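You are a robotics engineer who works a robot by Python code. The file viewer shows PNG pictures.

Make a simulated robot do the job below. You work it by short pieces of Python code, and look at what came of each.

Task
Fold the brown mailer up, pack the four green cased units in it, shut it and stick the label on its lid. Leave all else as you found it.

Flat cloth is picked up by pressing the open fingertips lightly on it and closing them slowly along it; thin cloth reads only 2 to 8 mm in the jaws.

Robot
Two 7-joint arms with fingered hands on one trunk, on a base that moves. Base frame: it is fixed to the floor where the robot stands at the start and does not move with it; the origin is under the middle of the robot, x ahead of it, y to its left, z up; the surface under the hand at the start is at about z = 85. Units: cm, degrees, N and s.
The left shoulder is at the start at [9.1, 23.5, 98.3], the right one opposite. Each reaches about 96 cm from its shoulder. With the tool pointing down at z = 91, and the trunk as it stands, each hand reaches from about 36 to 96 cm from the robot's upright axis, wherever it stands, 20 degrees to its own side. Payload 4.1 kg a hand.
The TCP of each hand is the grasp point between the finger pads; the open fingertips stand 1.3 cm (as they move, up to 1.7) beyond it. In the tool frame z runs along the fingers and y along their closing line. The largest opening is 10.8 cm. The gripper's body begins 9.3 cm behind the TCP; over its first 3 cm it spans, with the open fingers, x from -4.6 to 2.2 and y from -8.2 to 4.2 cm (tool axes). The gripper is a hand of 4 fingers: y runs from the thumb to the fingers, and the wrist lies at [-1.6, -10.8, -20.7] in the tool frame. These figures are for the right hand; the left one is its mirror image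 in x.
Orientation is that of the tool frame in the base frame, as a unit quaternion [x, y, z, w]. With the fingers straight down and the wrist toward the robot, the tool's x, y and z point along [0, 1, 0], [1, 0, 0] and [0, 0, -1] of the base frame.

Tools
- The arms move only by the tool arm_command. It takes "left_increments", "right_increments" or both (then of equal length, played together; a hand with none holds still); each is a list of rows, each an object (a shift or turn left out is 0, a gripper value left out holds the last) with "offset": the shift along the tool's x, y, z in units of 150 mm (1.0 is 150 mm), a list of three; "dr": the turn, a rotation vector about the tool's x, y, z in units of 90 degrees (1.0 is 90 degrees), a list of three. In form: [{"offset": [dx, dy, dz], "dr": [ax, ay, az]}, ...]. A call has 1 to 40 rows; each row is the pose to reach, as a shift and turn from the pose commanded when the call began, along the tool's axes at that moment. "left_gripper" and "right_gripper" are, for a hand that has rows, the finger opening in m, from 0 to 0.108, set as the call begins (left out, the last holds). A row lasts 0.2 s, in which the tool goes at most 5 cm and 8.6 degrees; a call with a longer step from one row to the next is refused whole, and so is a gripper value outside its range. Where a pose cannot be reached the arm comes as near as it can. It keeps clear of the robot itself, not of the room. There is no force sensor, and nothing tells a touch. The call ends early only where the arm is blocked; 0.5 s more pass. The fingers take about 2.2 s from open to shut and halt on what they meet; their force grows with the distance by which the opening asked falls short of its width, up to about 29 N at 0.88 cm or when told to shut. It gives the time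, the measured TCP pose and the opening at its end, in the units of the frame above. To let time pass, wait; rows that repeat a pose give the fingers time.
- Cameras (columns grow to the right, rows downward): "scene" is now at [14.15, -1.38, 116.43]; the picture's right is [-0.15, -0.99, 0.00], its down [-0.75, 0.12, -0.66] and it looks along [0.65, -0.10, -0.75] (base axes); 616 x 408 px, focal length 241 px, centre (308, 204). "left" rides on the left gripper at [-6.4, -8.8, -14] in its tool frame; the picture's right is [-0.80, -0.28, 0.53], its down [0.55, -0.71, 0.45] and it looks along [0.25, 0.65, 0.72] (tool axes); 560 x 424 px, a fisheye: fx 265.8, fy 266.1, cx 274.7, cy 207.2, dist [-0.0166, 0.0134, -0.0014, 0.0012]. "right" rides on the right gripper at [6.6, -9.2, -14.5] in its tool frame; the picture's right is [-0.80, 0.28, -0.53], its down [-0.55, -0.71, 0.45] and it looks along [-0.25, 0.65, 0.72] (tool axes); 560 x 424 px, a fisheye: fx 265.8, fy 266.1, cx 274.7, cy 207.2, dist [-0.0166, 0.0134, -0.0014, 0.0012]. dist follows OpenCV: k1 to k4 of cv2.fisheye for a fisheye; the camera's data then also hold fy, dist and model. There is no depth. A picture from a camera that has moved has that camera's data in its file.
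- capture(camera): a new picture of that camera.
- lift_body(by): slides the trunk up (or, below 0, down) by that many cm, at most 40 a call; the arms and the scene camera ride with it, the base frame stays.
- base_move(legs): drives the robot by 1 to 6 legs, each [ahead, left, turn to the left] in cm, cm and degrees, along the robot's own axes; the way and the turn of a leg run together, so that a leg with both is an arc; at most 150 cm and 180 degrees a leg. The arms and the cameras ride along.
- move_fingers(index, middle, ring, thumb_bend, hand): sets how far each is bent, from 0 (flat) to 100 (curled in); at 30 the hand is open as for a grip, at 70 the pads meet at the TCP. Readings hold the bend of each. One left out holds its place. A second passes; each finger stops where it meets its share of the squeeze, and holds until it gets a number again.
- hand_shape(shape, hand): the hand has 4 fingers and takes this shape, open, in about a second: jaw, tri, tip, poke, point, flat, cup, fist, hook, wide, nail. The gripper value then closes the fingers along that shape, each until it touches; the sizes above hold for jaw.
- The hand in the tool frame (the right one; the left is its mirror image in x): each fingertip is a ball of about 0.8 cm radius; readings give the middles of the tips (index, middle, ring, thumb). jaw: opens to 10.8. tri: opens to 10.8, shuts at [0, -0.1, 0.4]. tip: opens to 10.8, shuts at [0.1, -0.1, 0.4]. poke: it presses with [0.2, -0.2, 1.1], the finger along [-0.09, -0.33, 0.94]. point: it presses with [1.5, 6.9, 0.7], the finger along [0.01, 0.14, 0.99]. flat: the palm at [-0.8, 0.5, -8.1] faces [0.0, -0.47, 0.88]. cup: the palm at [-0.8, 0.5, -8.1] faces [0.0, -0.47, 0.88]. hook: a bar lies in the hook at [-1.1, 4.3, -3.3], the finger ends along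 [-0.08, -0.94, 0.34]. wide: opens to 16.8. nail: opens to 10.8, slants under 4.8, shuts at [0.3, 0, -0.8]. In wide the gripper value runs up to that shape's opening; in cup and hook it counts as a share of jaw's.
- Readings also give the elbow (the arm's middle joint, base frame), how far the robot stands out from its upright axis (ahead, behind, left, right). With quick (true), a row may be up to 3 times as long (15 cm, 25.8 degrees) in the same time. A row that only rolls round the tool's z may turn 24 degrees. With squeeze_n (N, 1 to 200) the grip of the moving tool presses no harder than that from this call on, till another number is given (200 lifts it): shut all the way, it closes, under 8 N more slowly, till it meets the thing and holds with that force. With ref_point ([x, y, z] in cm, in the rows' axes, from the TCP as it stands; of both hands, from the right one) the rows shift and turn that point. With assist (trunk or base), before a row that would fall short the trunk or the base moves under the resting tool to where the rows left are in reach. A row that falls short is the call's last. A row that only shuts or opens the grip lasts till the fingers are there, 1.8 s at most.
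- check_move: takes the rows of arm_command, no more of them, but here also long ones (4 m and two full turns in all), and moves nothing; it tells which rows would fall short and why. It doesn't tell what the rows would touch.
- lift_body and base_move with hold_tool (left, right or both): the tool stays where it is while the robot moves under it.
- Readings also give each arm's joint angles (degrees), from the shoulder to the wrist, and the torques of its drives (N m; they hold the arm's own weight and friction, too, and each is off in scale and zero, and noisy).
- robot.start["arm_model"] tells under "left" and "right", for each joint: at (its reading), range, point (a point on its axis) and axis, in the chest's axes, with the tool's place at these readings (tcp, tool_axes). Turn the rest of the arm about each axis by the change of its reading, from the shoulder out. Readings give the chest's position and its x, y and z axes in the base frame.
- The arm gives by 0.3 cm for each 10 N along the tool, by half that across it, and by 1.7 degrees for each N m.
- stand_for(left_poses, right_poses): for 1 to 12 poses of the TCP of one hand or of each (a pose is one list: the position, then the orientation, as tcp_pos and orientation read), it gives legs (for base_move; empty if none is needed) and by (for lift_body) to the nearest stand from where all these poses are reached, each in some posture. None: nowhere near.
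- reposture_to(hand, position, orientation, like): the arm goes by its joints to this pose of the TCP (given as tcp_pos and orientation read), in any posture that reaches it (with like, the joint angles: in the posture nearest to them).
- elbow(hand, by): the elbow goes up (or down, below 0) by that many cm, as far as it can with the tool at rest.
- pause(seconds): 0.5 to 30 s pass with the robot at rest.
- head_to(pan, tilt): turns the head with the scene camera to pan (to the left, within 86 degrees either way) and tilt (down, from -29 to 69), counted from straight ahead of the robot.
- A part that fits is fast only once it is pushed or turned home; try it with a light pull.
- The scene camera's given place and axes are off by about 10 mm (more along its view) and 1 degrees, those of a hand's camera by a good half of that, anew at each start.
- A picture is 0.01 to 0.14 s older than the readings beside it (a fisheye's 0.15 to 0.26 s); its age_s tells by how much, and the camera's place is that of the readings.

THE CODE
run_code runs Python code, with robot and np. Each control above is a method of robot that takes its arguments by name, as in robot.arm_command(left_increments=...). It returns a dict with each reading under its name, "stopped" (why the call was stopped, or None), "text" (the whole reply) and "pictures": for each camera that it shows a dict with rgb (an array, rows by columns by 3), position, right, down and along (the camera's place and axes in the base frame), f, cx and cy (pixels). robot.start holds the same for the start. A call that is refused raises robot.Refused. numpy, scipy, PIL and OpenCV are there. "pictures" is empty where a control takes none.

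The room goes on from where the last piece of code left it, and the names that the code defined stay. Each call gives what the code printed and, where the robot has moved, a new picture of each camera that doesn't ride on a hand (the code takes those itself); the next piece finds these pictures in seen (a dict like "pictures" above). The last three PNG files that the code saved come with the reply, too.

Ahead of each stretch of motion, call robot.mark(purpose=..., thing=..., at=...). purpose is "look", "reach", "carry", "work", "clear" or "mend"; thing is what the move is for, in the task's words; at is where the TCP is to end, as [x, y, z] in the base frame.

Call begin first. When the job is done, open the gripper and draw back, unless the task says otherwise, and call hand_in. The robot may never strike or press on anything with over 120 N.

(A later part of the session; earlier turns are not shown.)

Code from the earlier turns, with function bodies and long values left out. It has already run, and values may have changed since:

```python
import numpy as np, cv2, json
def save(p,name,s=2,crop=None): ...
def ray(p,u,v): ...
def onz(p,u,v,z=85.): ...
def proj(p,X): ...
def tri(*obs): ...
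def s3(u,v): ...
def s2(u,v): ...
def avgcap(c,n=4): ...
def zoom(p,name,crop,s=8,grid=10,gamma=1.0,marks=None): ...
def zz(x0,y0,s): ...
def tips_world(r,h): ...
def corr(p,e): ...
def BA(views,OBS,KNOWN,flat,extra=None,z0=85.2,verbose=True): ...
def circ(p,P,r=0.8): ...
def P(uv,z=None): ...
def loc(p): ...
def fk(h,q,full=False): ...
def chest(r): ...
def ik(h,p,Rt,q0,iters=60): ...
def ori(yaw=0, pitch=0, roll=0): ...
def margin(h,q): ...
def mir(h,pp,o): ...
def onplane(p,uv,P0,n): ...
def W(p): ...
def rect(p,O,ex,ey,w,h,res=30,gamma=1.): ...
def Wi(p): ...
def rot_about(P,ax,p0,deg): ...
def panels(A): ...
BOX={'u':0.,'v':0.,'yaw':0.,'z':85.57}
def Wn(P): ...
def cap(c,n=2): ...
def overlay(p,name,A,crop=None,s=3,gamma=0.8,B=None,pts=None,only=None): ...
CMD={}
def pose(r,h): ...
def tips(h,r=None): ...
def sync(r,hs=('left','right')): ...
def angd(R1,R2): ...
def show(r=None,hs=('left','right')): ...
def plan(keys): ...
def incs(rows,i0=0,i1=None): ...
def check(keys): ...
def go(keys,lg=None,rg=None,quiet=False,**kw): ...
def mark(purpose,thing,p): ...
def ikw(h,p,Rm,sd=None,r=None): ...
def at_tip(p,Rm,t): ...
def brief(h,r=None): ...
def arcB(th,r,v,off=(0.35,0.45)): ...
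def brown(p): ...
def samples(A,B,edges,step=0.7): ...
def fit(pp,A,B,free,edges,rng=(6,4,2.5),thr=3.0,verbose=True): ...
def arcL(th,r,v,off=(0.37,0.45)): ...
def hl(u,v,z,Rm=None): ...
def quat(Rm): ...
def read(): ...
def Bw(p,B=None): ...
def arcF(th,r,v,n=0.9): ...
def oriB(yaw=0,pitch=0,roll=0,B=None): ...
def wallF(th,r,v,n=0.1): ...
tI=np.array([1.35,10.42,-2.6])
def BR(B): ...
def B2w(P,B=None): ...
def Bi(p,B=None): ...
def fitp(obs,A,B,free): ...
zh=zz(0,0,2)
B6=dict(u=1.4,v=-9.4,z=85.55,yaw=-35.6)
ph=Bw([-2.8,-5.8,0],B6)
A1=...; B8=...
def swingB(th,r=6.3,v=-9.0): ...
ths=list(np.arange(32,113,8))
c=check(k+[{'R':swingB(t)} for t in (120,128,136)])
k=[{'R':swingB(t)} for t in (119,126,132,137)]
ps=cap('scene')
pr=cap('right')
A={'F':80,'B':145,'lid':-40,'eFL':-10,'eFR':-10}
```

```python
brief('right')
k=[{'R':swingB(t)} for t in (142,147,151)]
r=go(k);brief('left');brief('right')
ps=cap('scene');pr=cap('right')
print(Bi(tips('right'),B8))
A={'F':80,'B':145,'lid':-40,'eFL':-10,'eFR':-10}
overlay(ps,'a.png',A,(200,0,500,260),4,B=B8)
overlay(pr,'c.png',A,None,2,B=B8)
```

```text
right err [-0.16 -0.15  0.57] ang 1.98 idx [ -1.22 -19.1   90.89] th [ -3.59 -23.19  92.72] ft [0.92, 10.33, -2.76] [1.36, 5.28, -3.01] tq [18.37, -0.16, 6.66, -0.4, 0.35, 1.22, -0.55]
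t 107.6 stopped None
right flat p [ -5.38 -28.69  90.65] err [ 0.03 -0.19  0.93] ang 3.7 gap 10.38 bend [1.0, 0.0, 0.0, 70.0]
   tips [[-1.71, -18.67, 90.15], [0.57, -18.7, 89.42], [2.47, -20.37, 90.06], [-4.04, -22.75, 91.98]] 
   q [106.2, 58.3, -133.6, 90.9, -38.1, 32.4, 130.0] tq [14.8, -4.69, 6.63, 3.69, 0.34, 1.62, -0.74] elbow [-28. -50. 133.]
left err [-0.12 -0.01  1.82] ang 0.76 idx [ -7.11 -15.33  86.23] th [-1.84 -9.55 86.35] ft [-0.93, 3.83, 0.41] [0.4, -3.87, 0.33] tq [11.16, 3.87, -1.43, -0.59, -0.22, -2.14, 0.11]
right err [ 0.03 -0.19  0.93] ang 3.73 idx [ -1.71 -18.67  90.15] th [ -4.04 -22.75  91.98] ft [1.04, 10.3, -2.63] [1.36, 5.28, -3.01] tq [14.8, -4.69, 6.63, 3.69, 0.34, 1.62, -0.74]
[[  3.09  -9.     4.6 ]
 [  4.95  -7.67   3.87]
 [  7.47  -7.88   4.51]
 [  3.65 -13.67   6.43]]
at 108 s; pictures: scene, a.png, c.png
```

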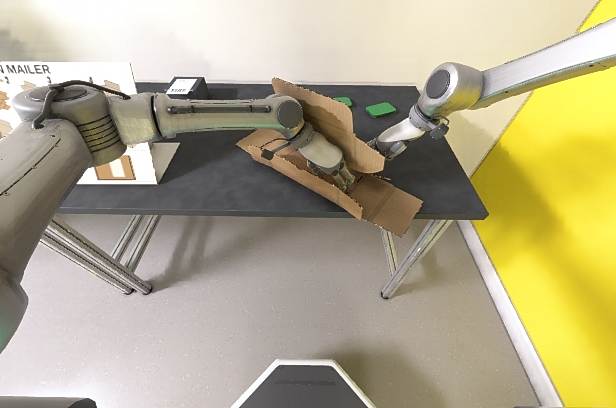

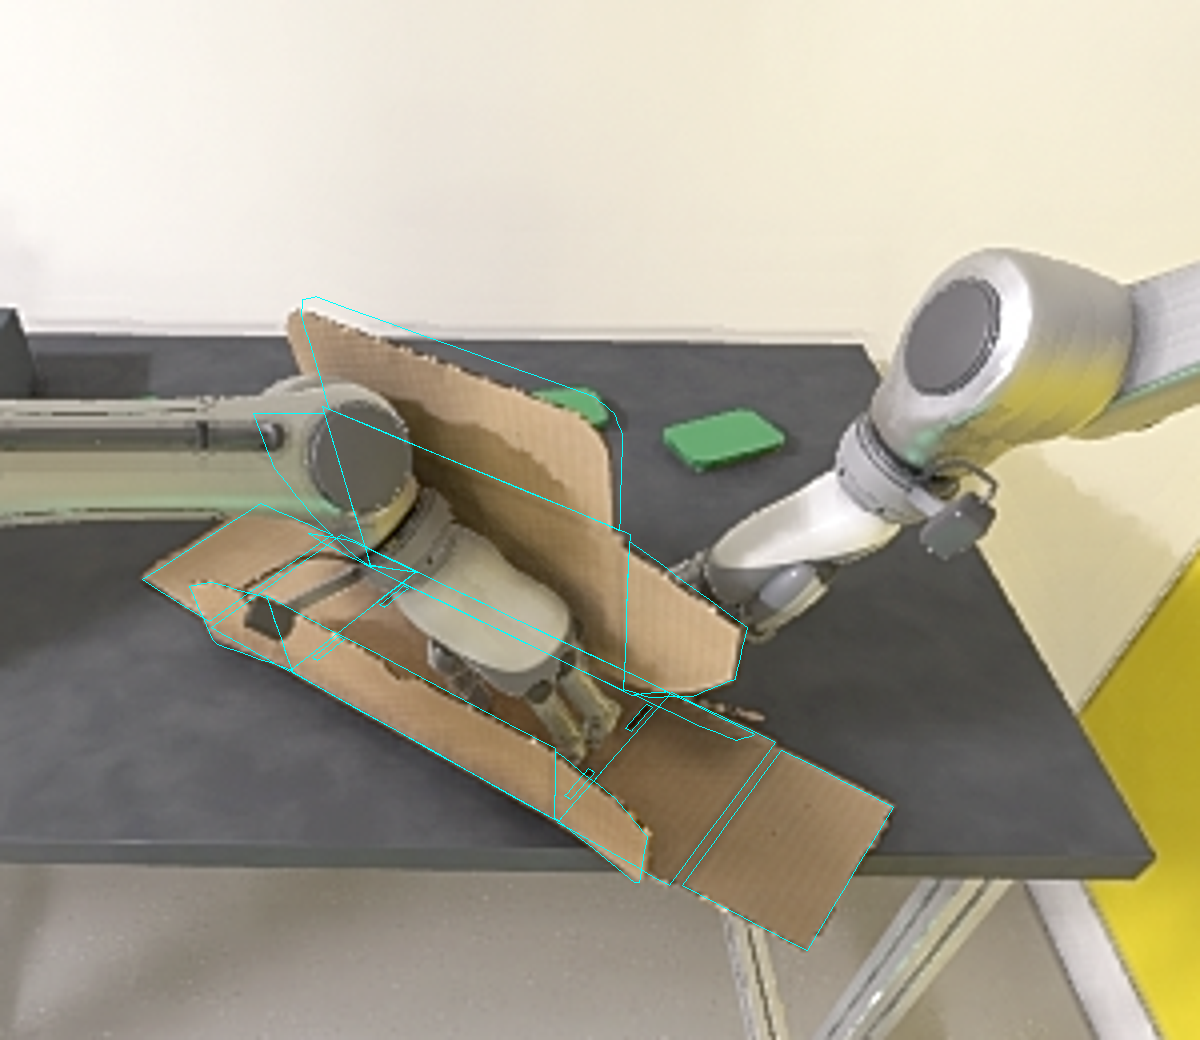

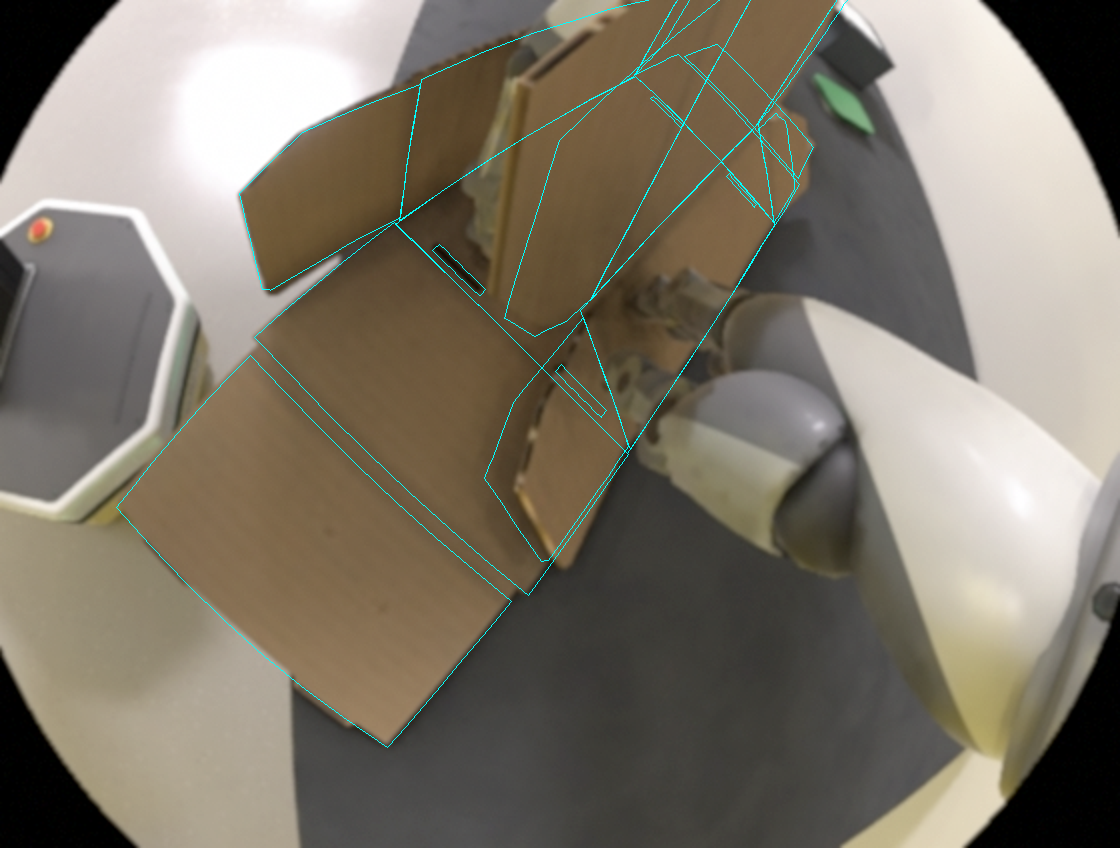

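```python
robot.pause(seconds=3.0)
def relB(th,r,v,pit): return at_tip(Bw([7.75+r*np.cos(np.radians(th)),v,r*np.sin(np.radians(th))],B8),oriB(103,pit,0,B8),tI)
k=[{'R':relB(*x)} for x in [(135,6.3,-9,-20),(118,6.2,-9,-15),(100,6.0,-9,-8),(82,5.8,-9,-1),(64,5.6,-9.5,4),(46,5.6,-11,5),(34,6.0,-14,5)]]
pe=at_tip(Bw([13.2,-17.0,2.6],B8),oriB(98,3,0,B8),tI)
k+=[{'R':pe,'s':2.5}]
c=check(k)
if 'every row' in c['text']:
    mark('reach','back right ear of the mailer',pe[0])
    r=go(k);brief('left')
    ps=cap('scene');pl=cap('left');pr=cap('right')
    A={'F':80,'B':78,'lid':-15,'eFL':-10,'eFR':-10,'eBR':-15,'eBL':-15}
    overlay(ps,'a.png',A,(200,0,500,260),4,B=B8)
    overlay(pl,'b.png',A,None,2,B=B8)
    overlay(pr,'c.png',A,None,2,B=B8)
```

```text
9 rows: every row is in reach
right fingertips at the last pose, as now bent (base frame): [[36.9, -34.9, 88.5], [39.4, -35.5, 87.8], [40.8, -37.7, 88.2], [33.7, -39.0, 88.3]]
t 113.7 stopped None
right flat p [ -2.27 -40.8   85.  ] err [-0.22 -0.02 -0.01] ang 0.5 gap 10.38 bend [0.0, 0.0, 0.0, 70.0]
   tips [[1.53, -31.21, 88.31], [4.04, -31.39, 87.89], [5.77, -33.32, 88.24], [-1.03, -35.69, 88.33]] 
   q [70.9, 74.3, -102.5, 80.4, -24.2, 35.7, 94.7] tq [20.59, 10.01, 9.81, -2.76, 1.19, -0.06, -0.1] elbow [-36. -61. 120.]
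left err [-0.14  0.02  1.77] ang 0.65 idx [ -7.08 -15.35  86.3 ] th [-1.86 -9.52 86.36] ft [-0.8, 3.87, 0.37] [0.4, -3.87, 0.23] tq [11.29, 4.89, -1.39, -0.25, -0.39, -1.69, 0.33]
at 114 s; pictures: scene, a.png, b.png, c.png
```

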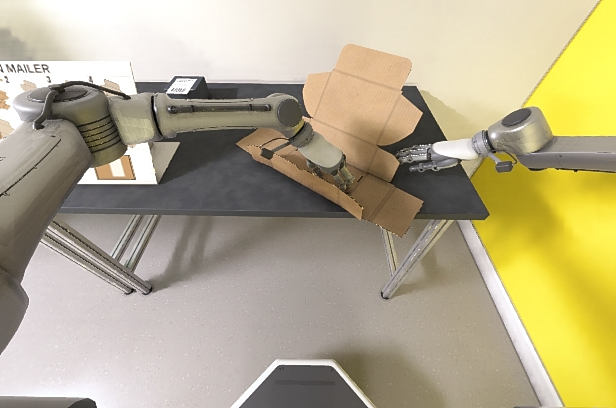

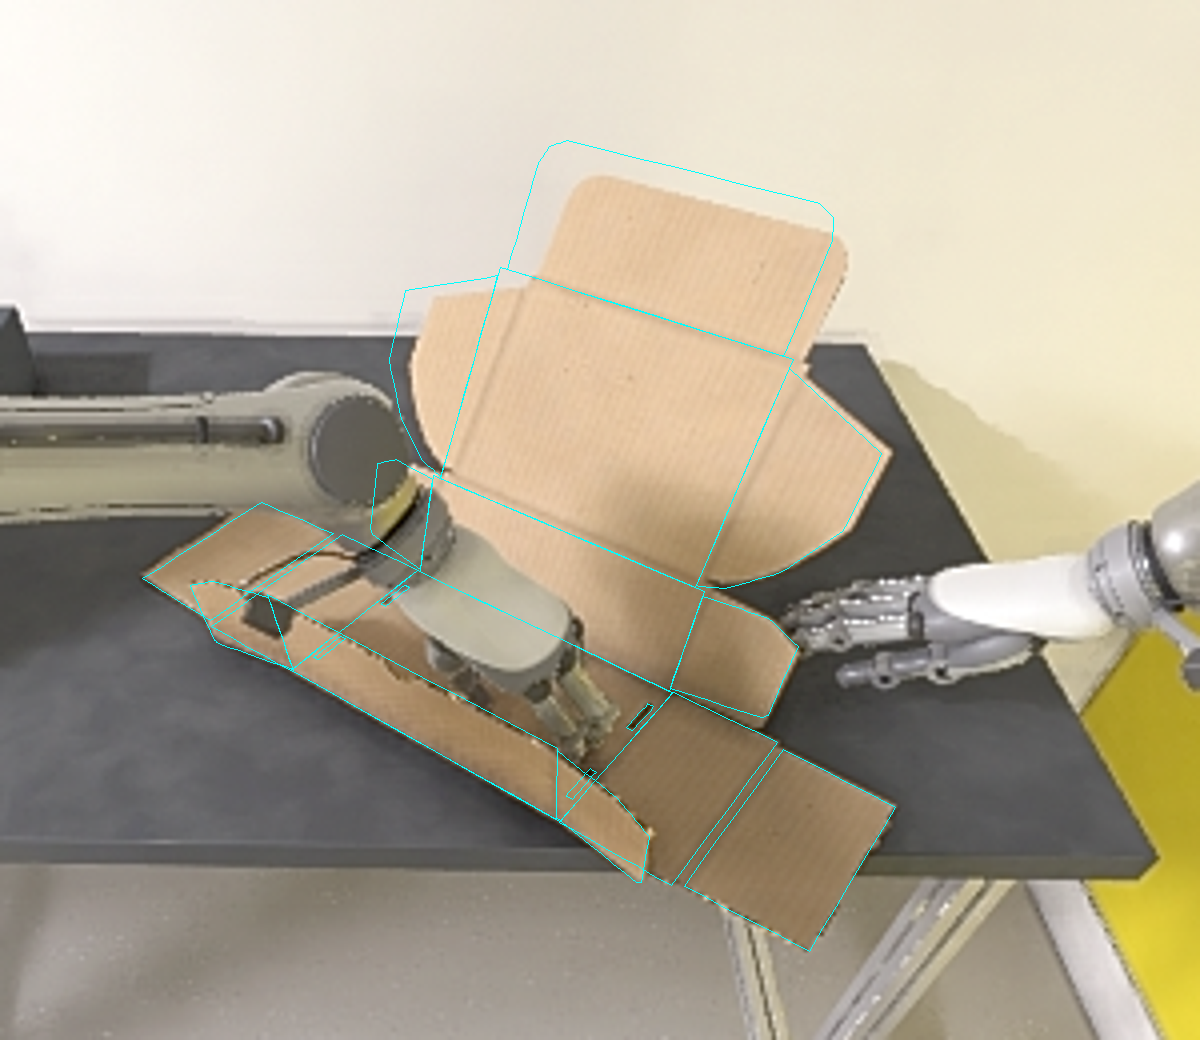

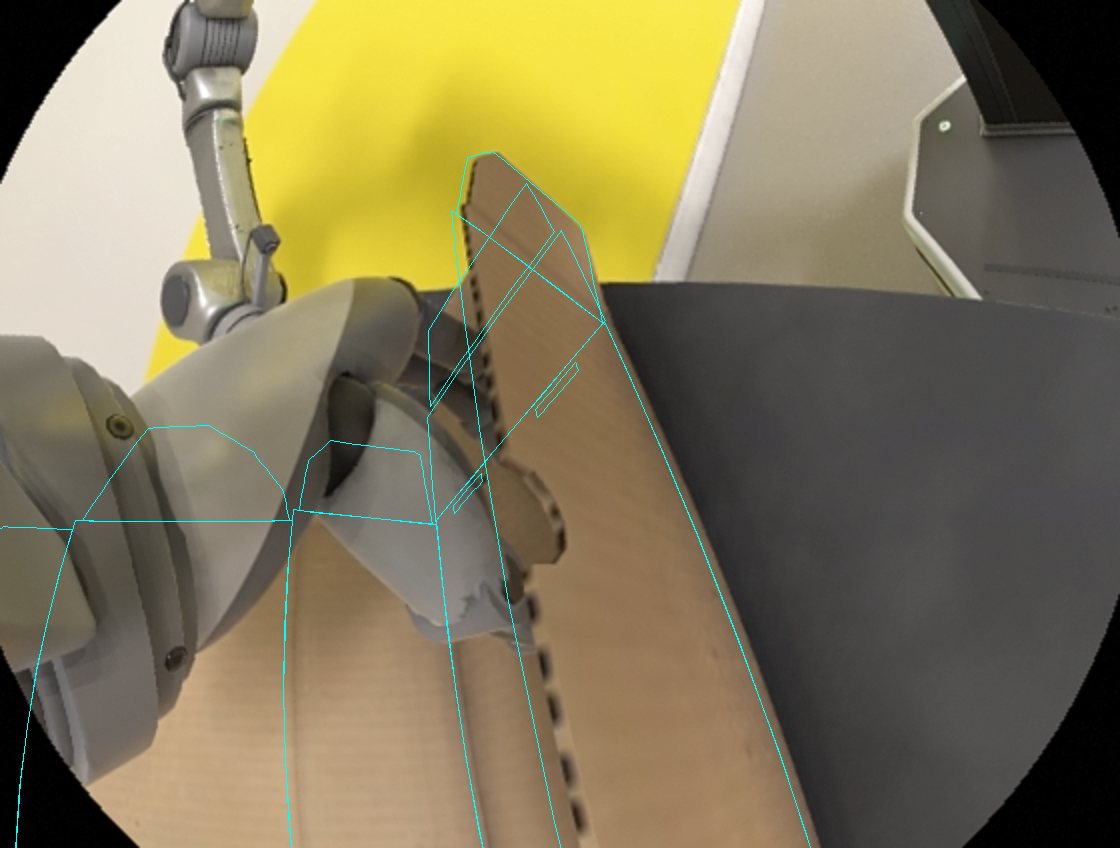

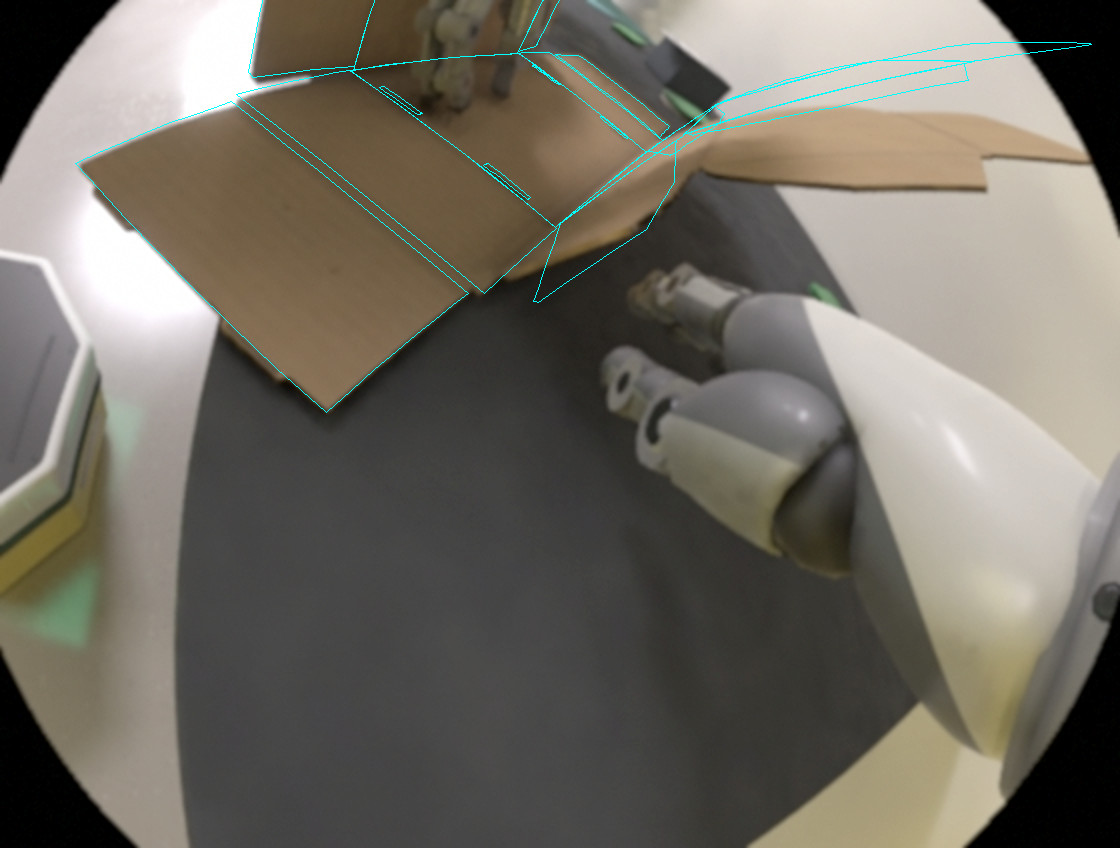

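```python
A={'F':80,'B':72,'lid':-22,'eFL':-10,'eFR':-10,'eBR':0,'eBL':-15}
z4=zz(200,0,4)
obs=[(ps,'dR',4,z4(892,453)),(ps,'dL',4,z4(435,297)),(ps,'lid',1,z4(808,370)),(ps,'lid',2,z4(527,287)),(pr,'dR',4,zh(985,190)),(pr,'eBR',2,zh(507,280)),(pr,'B',1,zh(700,168)),(ps,'eBR',2,z4(762,727))]
A2,_=fitp(obs,A,B8,['B','lid','eBR','dR'])
overlay(ps,'a.png',A2,(200,0,500,260),4,B=B8)
overlay(pr,'c.png',A2,(150,20,560,220),3,B=B8)
```

```text
{'B': 66.17, 'lid': -15.01, 'eBR': -2.1, 'dR': 1.51} res [ 0.1  0.5 -0.1  0.7  0.5 -0.3  0.9 -1.7  3.6 -0.   2.9 -0.8  0.3 -0.5  0.3 -0.4]
at 114 s; pictures: a.png, c.png
```

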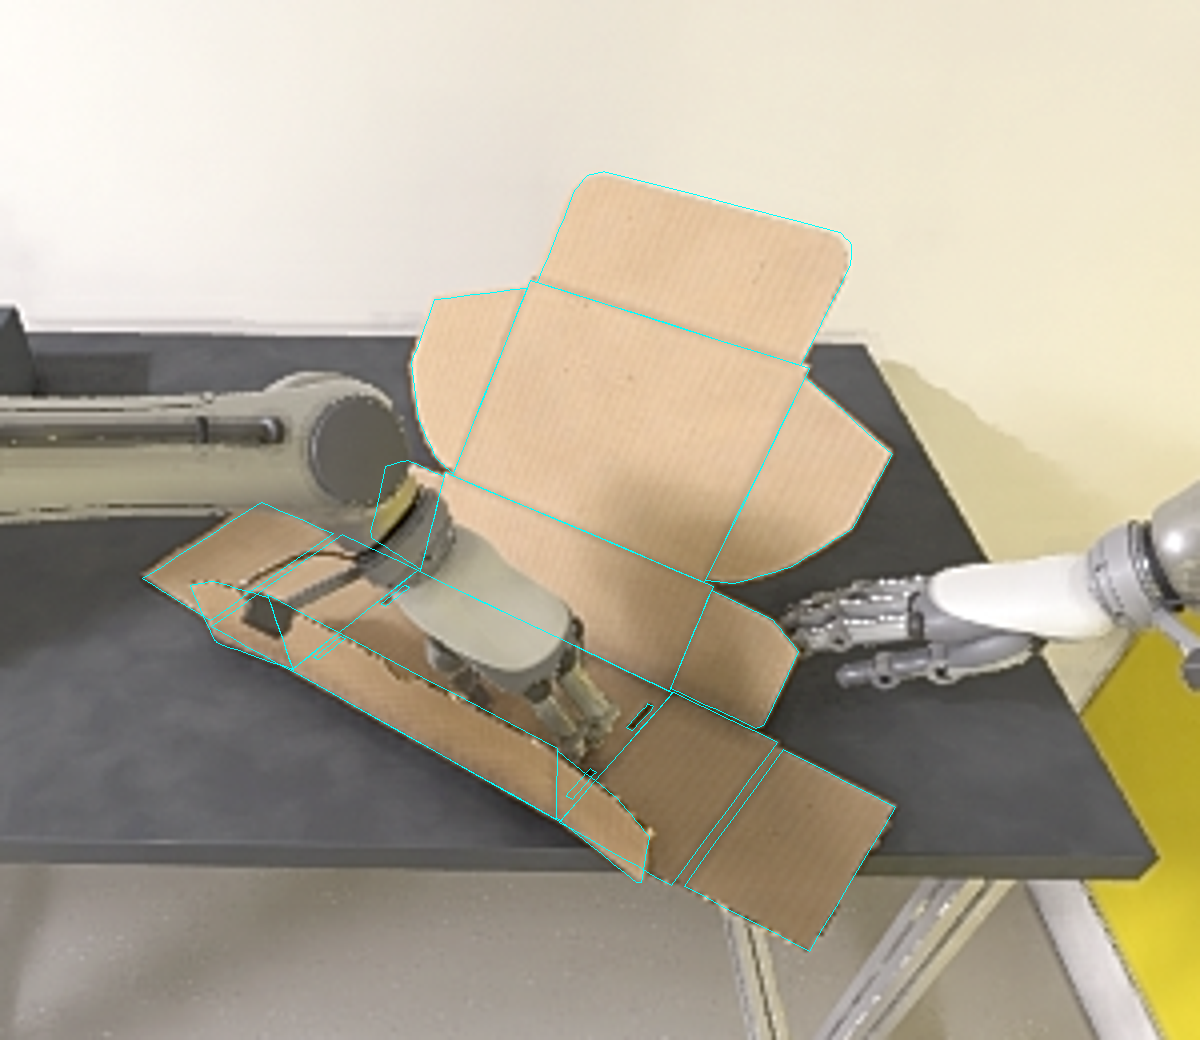

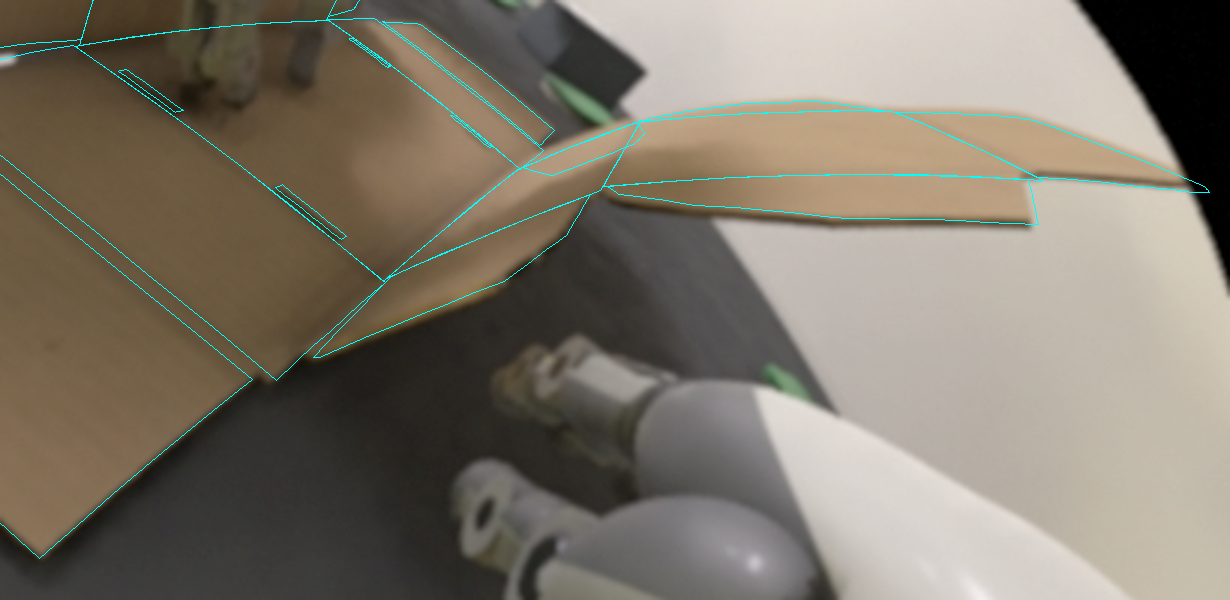

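```python
ph2=Bw([-1.0,5.0,0],B8)
kl=[{'L':hl(ph[0],ph[1],87.9),'s':2},{'L':hl(ph2[0],ph2[1],87.9),'s':3.5},{'L':hl(ph2[0],ph2[1],86.2)},{'L':hl(ph2[0],ph2[1],84.6),'s':1}]
def eR(u,v,z,yw=90,pit=3): return at_tip(Bw([u,v,z],B8),oriB(yw,pit,0,B8),tI)
ke=[{'R':eR(*x),'s':2.2} for x in [(9.5,-17.2,2.7,97),(6.6,-17.0,3.2,95),(3.7,-15.2,3.8,92),(1.3,-13.6,4.0),(0.4,-11.0,3.9),(0.1,-9.0,3.7),(0.3,-7.5,3.6)]]
c=check(kl+ke)
if 'every row' in c['text']:
    mark('work','base of the mailer (hold it down)',hl(ph2[0],ph2[1],86.2)[0])
    r=go(kl,lg=8.0)
    ps=cap('scene')
    overlay(ps,'a.png',A2,(200,0,500,260),4,B=B8)
    print(Bi(tips('left'),B8))
```

```text
21 rows: every row is in reach
left fingertips at the last pose, as now bent (base frame): [[39.0, -11.7, 85.0], [40.4, -12.8, 85.5], [43.2, -8.6, 92.1], [45.0, -6.6, 85.2]]
right fingertips at the last pose, as now bent (base frame): [[34.3, -19.1, 89.3], [36.8, -20.0, 88.9], [37.9, -22.4, 89.2], [30.7, -22.7, 89.3]]
t 116.0 stopped None
left tri p [ 3.23 -5.   86.53] err [-0.1  -0.02  1.52] ang 0.8 gap 8.08 bend [40.0, 41.0, 95.0, 40.0]
   tips [[0.04, -8.54, 86.11], [1.45, -9.54, 86.74], [4.23, -4.29, 93.04], [6.56, -1.28, 86.17]] 
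   q [74.0, 36.3, -70.6, 76.0, 119.3, -57.9, -89.6] tq [12.91, 6.71, -0.15, -0.72, -0.62, -1.26, 0.47] elbow [-21.  30. 113.]
[[-1.52  0.18  0.56]
 [ 0.2   0.22  1.19]
 [-0.68  6.09  7.49]
 [-0.6   9.89  0.62]]
at 116 s; pictures: scene, a.png
```

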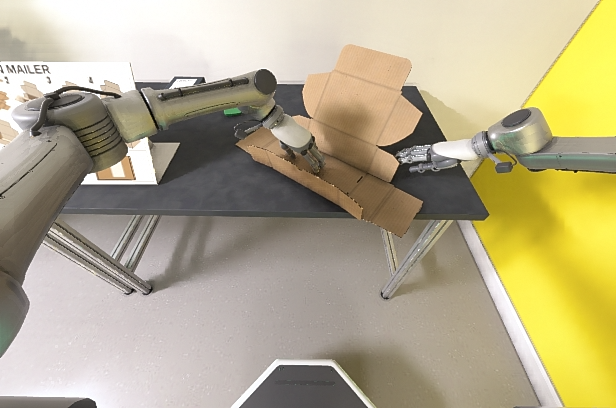

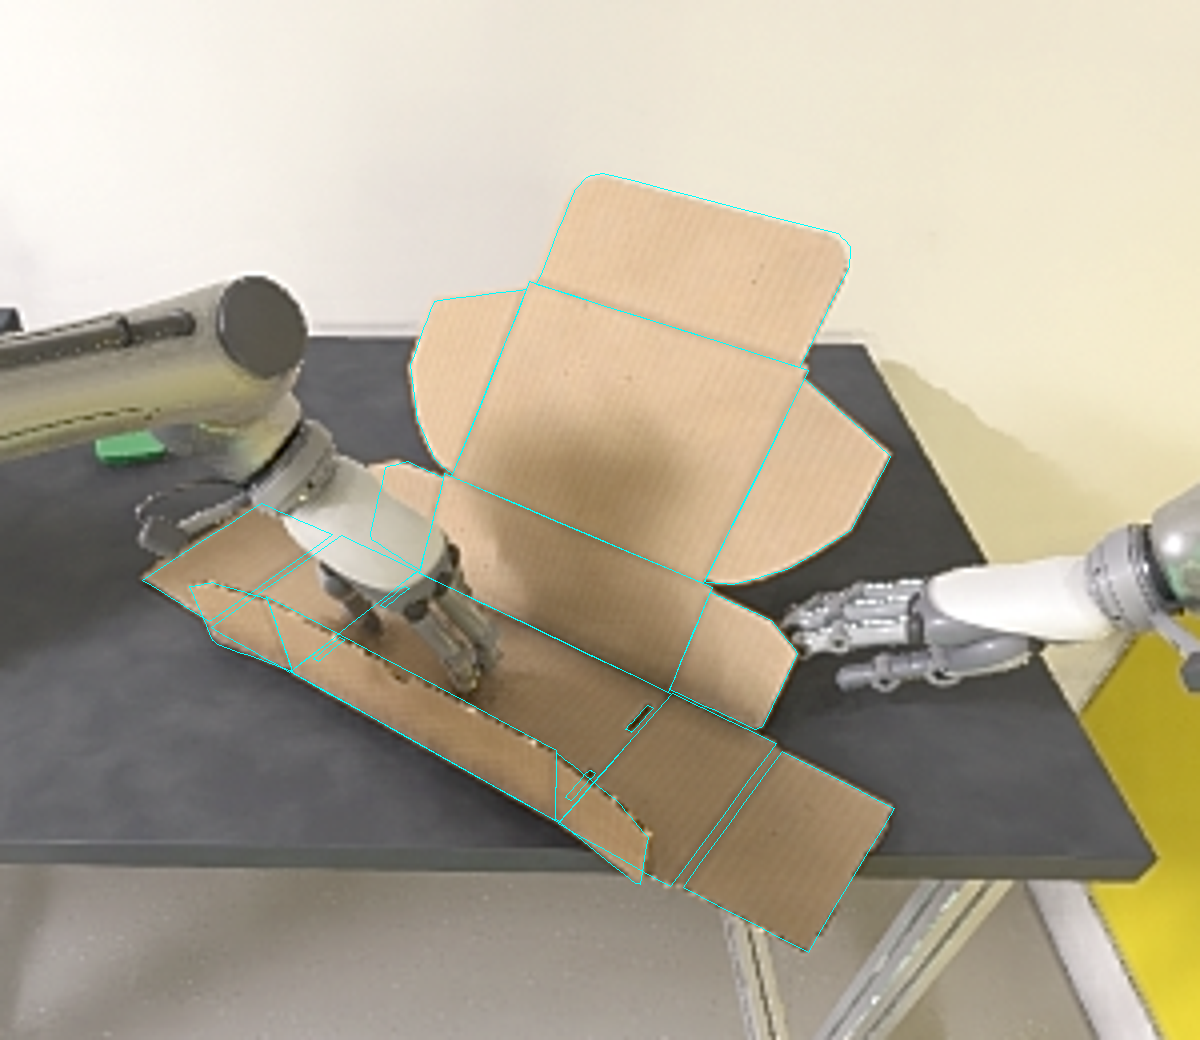

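```python
mark('work','back right ear of the mailer',ke[-1]['R'][0])
r=go(ke)
ps=cap('scene');pl=cap('left');pr=cap('right')
A=dict(A2,eBR=148)
overlay(ps,'a.png',A,(200,0,500,260),4,B=B8)
overlay(pr,'c.png',A,None,2,B=B8)
print(Bi(tips('right'),B8))
```

```text
t 118.9 stopped None
right flat p [ -8.35 -24.73  86.01] err [-0.27  0.13  0.  ] ang 0.3 gap 0.0 bend [1.0, 0.0, 0.0, 70.0]
   tips [[-3.37, -15.99, 88.78], [-0.77, -16.33, 88.72], [0.72, -18.49, 89.26], [-6.41, -19.82, 89.3]] 
   q [92.8, 66.9, -126.7, 105.8, -37.1, 3.3, 128.6] tq [20.1, 5.15, 9.0, -2.29, 0.64, -0.59, -0.09] elbow [-30. -56. 127.]
[[  0.17  -7.83   3.23]
 [  2.46  -6.57   3.17]
 [  4.94  -7.41   3.71]
 [ -0.   -12.72   3.75]]
at 119 s; pictures: scene, a.png, c.png
```

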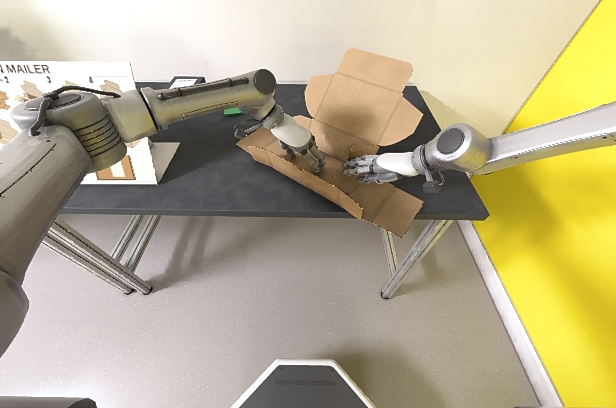

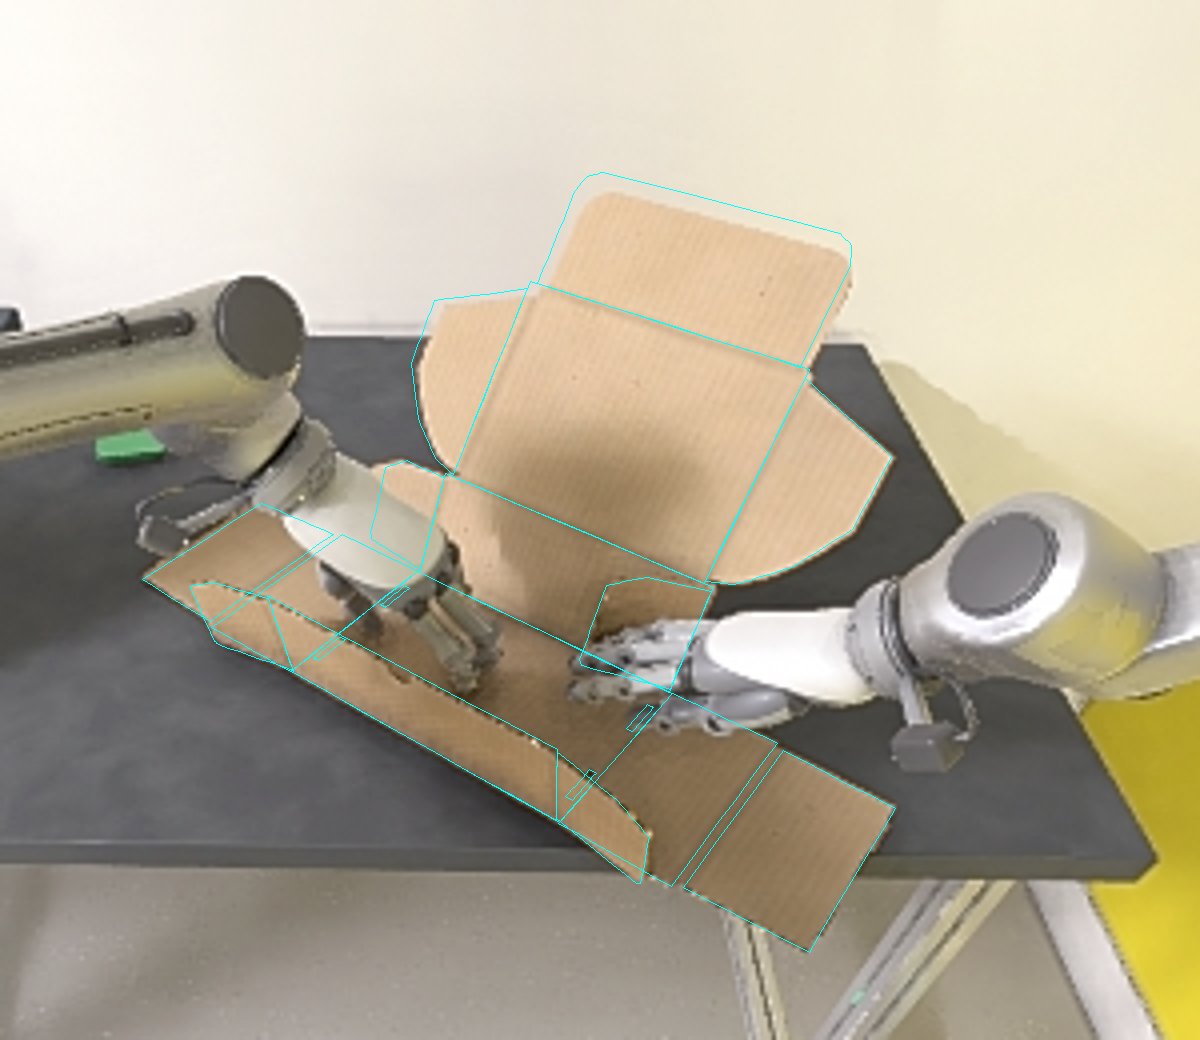

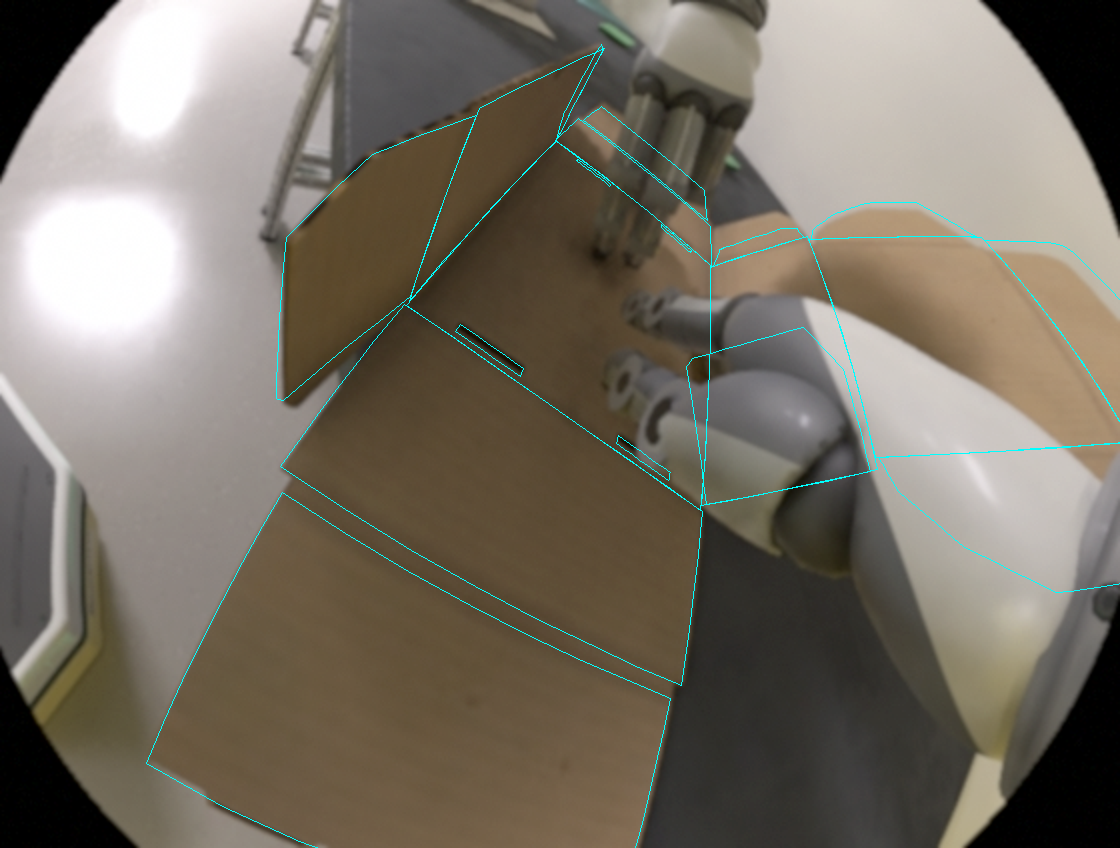

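```python
k0=[{'R':CMD['right'],'n':5}]
k1=[{'R':eR(*x),'s':3.5} for x in [(0.3,-13.6,4.0,92),(-1,-19.5,3.8,98),(-7,-23,3.3,105),(-13.5,-23,3.0,112),(-16.0,-21.5,2.8,112),(-16.2,-18.4,2.8,112)]]
k2=[{'R':eR(*x),'s':2.2} for x in [(-11.0,-18.2,3.0,104),(-7.8,-15.5,3.3,94),(-5.7,-13.7,3.5),(-5.4,-11.0,3.5),(-5.0,-9.0,3.4),(-4.6,-7.4,3.3)]]
c=check(k0+k1+k2)
if 'every row' in c['text']:
    mark('reach','front right ear of the mailer',k1[-1]['R'][0])
    r=go(k0+k1)
    ps=cap('scene');pl=cap('left');pr=cap('right')
    A=dict(A2,eBR=80)
    overlay(ps,'a.png',A,(280,100,460,260),6,B=B8)
    overlay(pr,'c.png',A,None,2,B=B8)
    print(Bi(tips('right'),B8))
```

```text
24 rows: every row is in reach
right fingertips at the last pose, as now bent (base frame): [[30.8, -15.9, 88.5], [33.4, -16.6, 88.5], [34.4, -18.9, 88.9], [27.3, -19.2, 89.0]]
t 122.4 stopped None
right flat p [-23.94 -25.02  85.24] err [0.13 0.02 0.03] ang 0.2 gap 0.0 bend [1.0, 0.0, 0.0, 70.0]
   tips [[-22.6, -15.02, 87.95], [-20.06, -14.37, 87.87], [-17.86, -15.81, 88.41], [-23.97, -19.71, 88.51]] 
   q [86.4, 77.9, -124.0, 122.9, -51.9, 9.3, 117.9] tq [15.64, 5.12, 8.12, 0.72, 0.7, -0.56, -0.11] elbow [-36. -61. 126.]
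[[-15.87 -18.49   2.4 ]
 [-14.22 -16.46   2.32]
 [-11.59 -16.31   2.86]
 [-14.18 -23.08   2.96]]
at 122 s; pictures: scene, a.png, c.png
```

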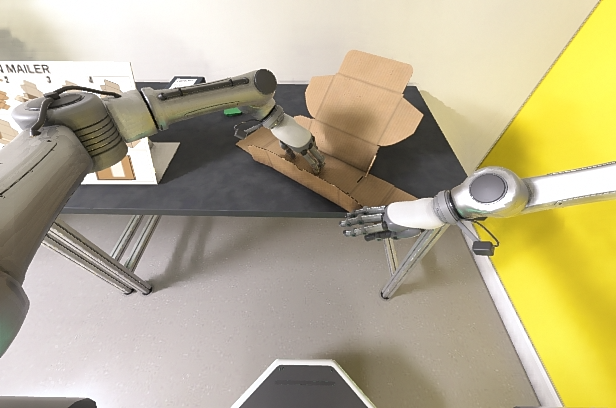

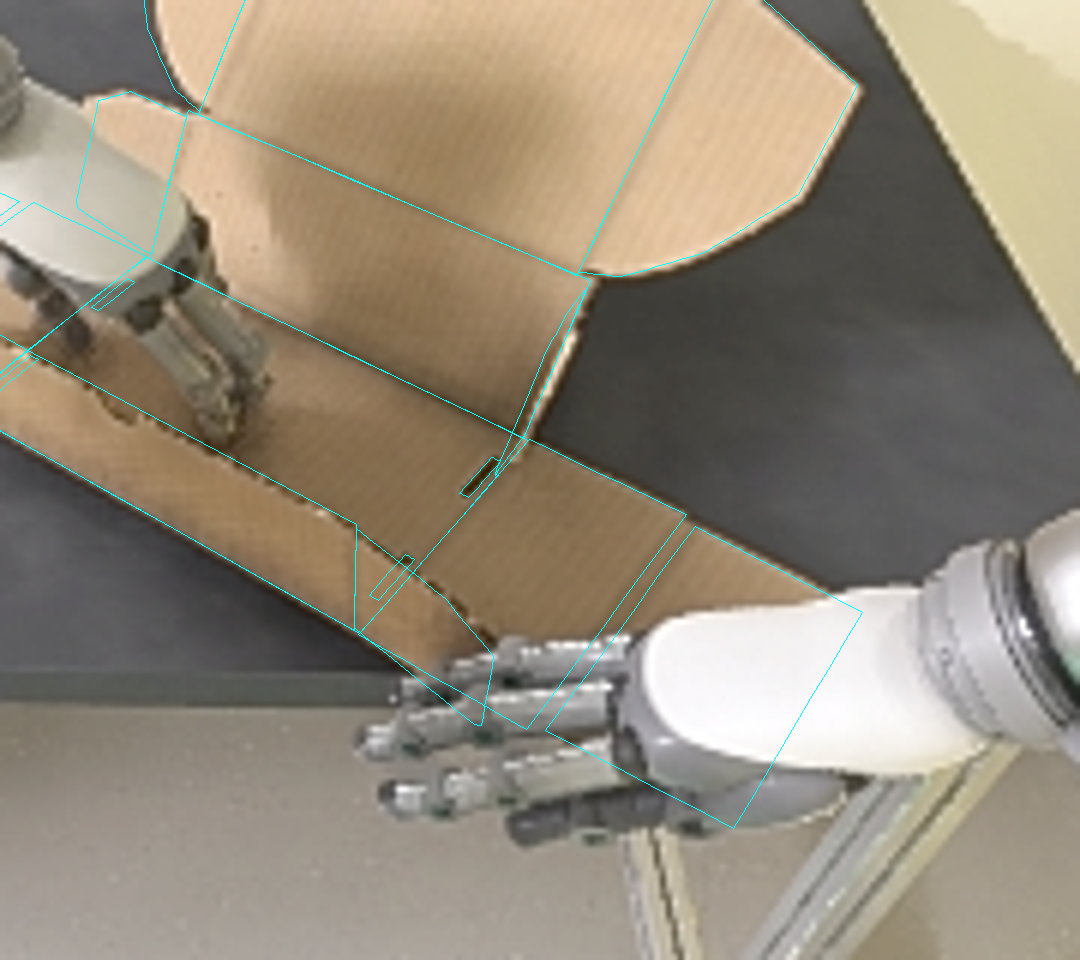

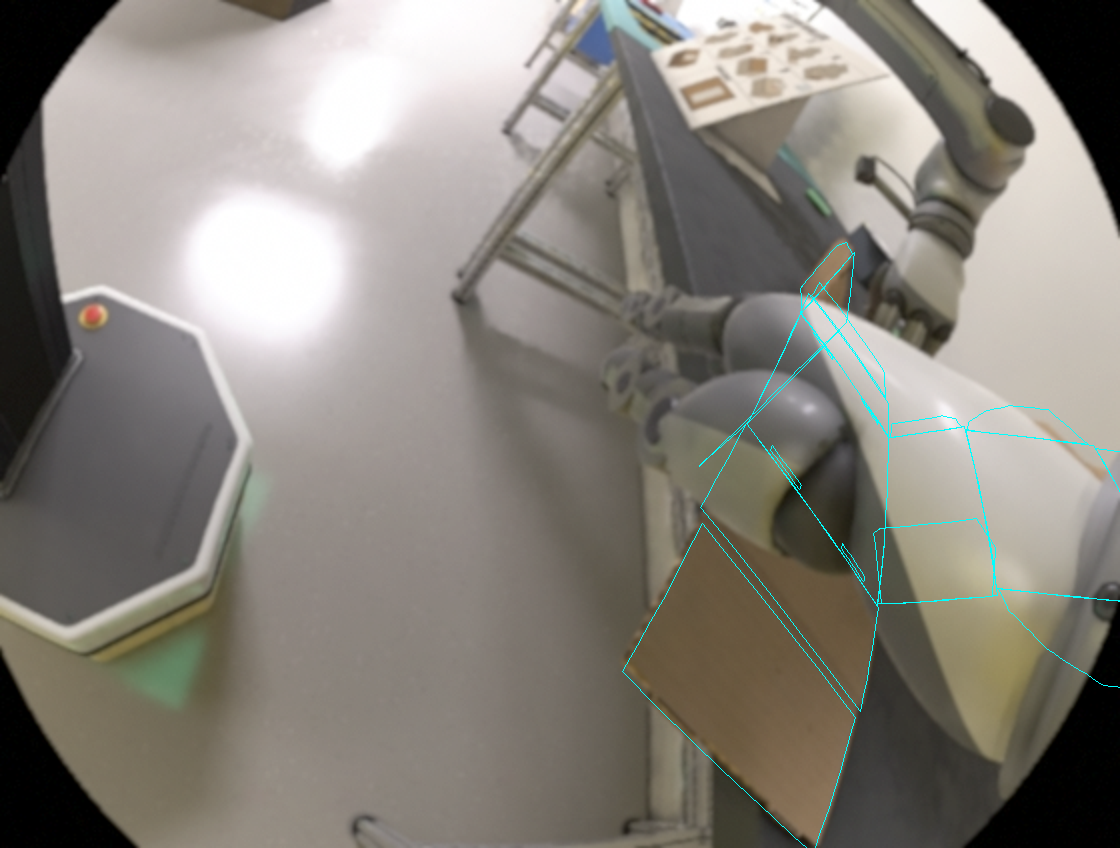

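```python
k2=[{'R':eR(*x),'s':2.4} for x in [(-11.0,-18.2,3.0,104),(-7.8,-15.5,3.3,94),(-5.7,-13.7,3.5),(-5.4,-11.0,3.5),(-5.0,-8.8,3.4),(-5.5,-6.9,3.3)]]
mark('work','front right ear of the mailer',k2[-1]['R'][0])
r=go(k2)
ps=cap('scene');pl=cap('left');pr=cap('right')
A=dict(A2,eBR=72,eFR=156,B=64,lid=-17)
overlay(ps,'a.png',A,(280,100,460,260),6,B=B8)
overlay(pr,'c.png',A,None,2,B=B8)
print(Bi(tips('right'),B8))
```

```text
t 124.7 stopped None
right flat p [-12.43 -20.99  85.77] err [-0.04 -0.07  0.06] ang 0.6 gap 0.0 bend [0.0, 0.0, 0.0, 70.0]
   tips [[-7.42, -12.18, 88.8], [-4.81, -12.65, 88.51], [-3.25, -14.83, 88.97], [-10.45, -16.11, 89.09]] 
   q [99.6, 61.9, -136.2, 113.8, -37.1, -7.5, 133.8] tq [20.65, 4.31, 7.6, -0.96, 0.25, -0.66, -0.16] elbow [-29. -53. 130.]
[[ -5.35  -7.18   3.25]
 [ -2.98  -6.     2.96]
 [ -0.43  -6.84   3.42]
 [ -5.46 -12.14   3.54]]
at 125 s; pictures: scene, a.png, c.png
```

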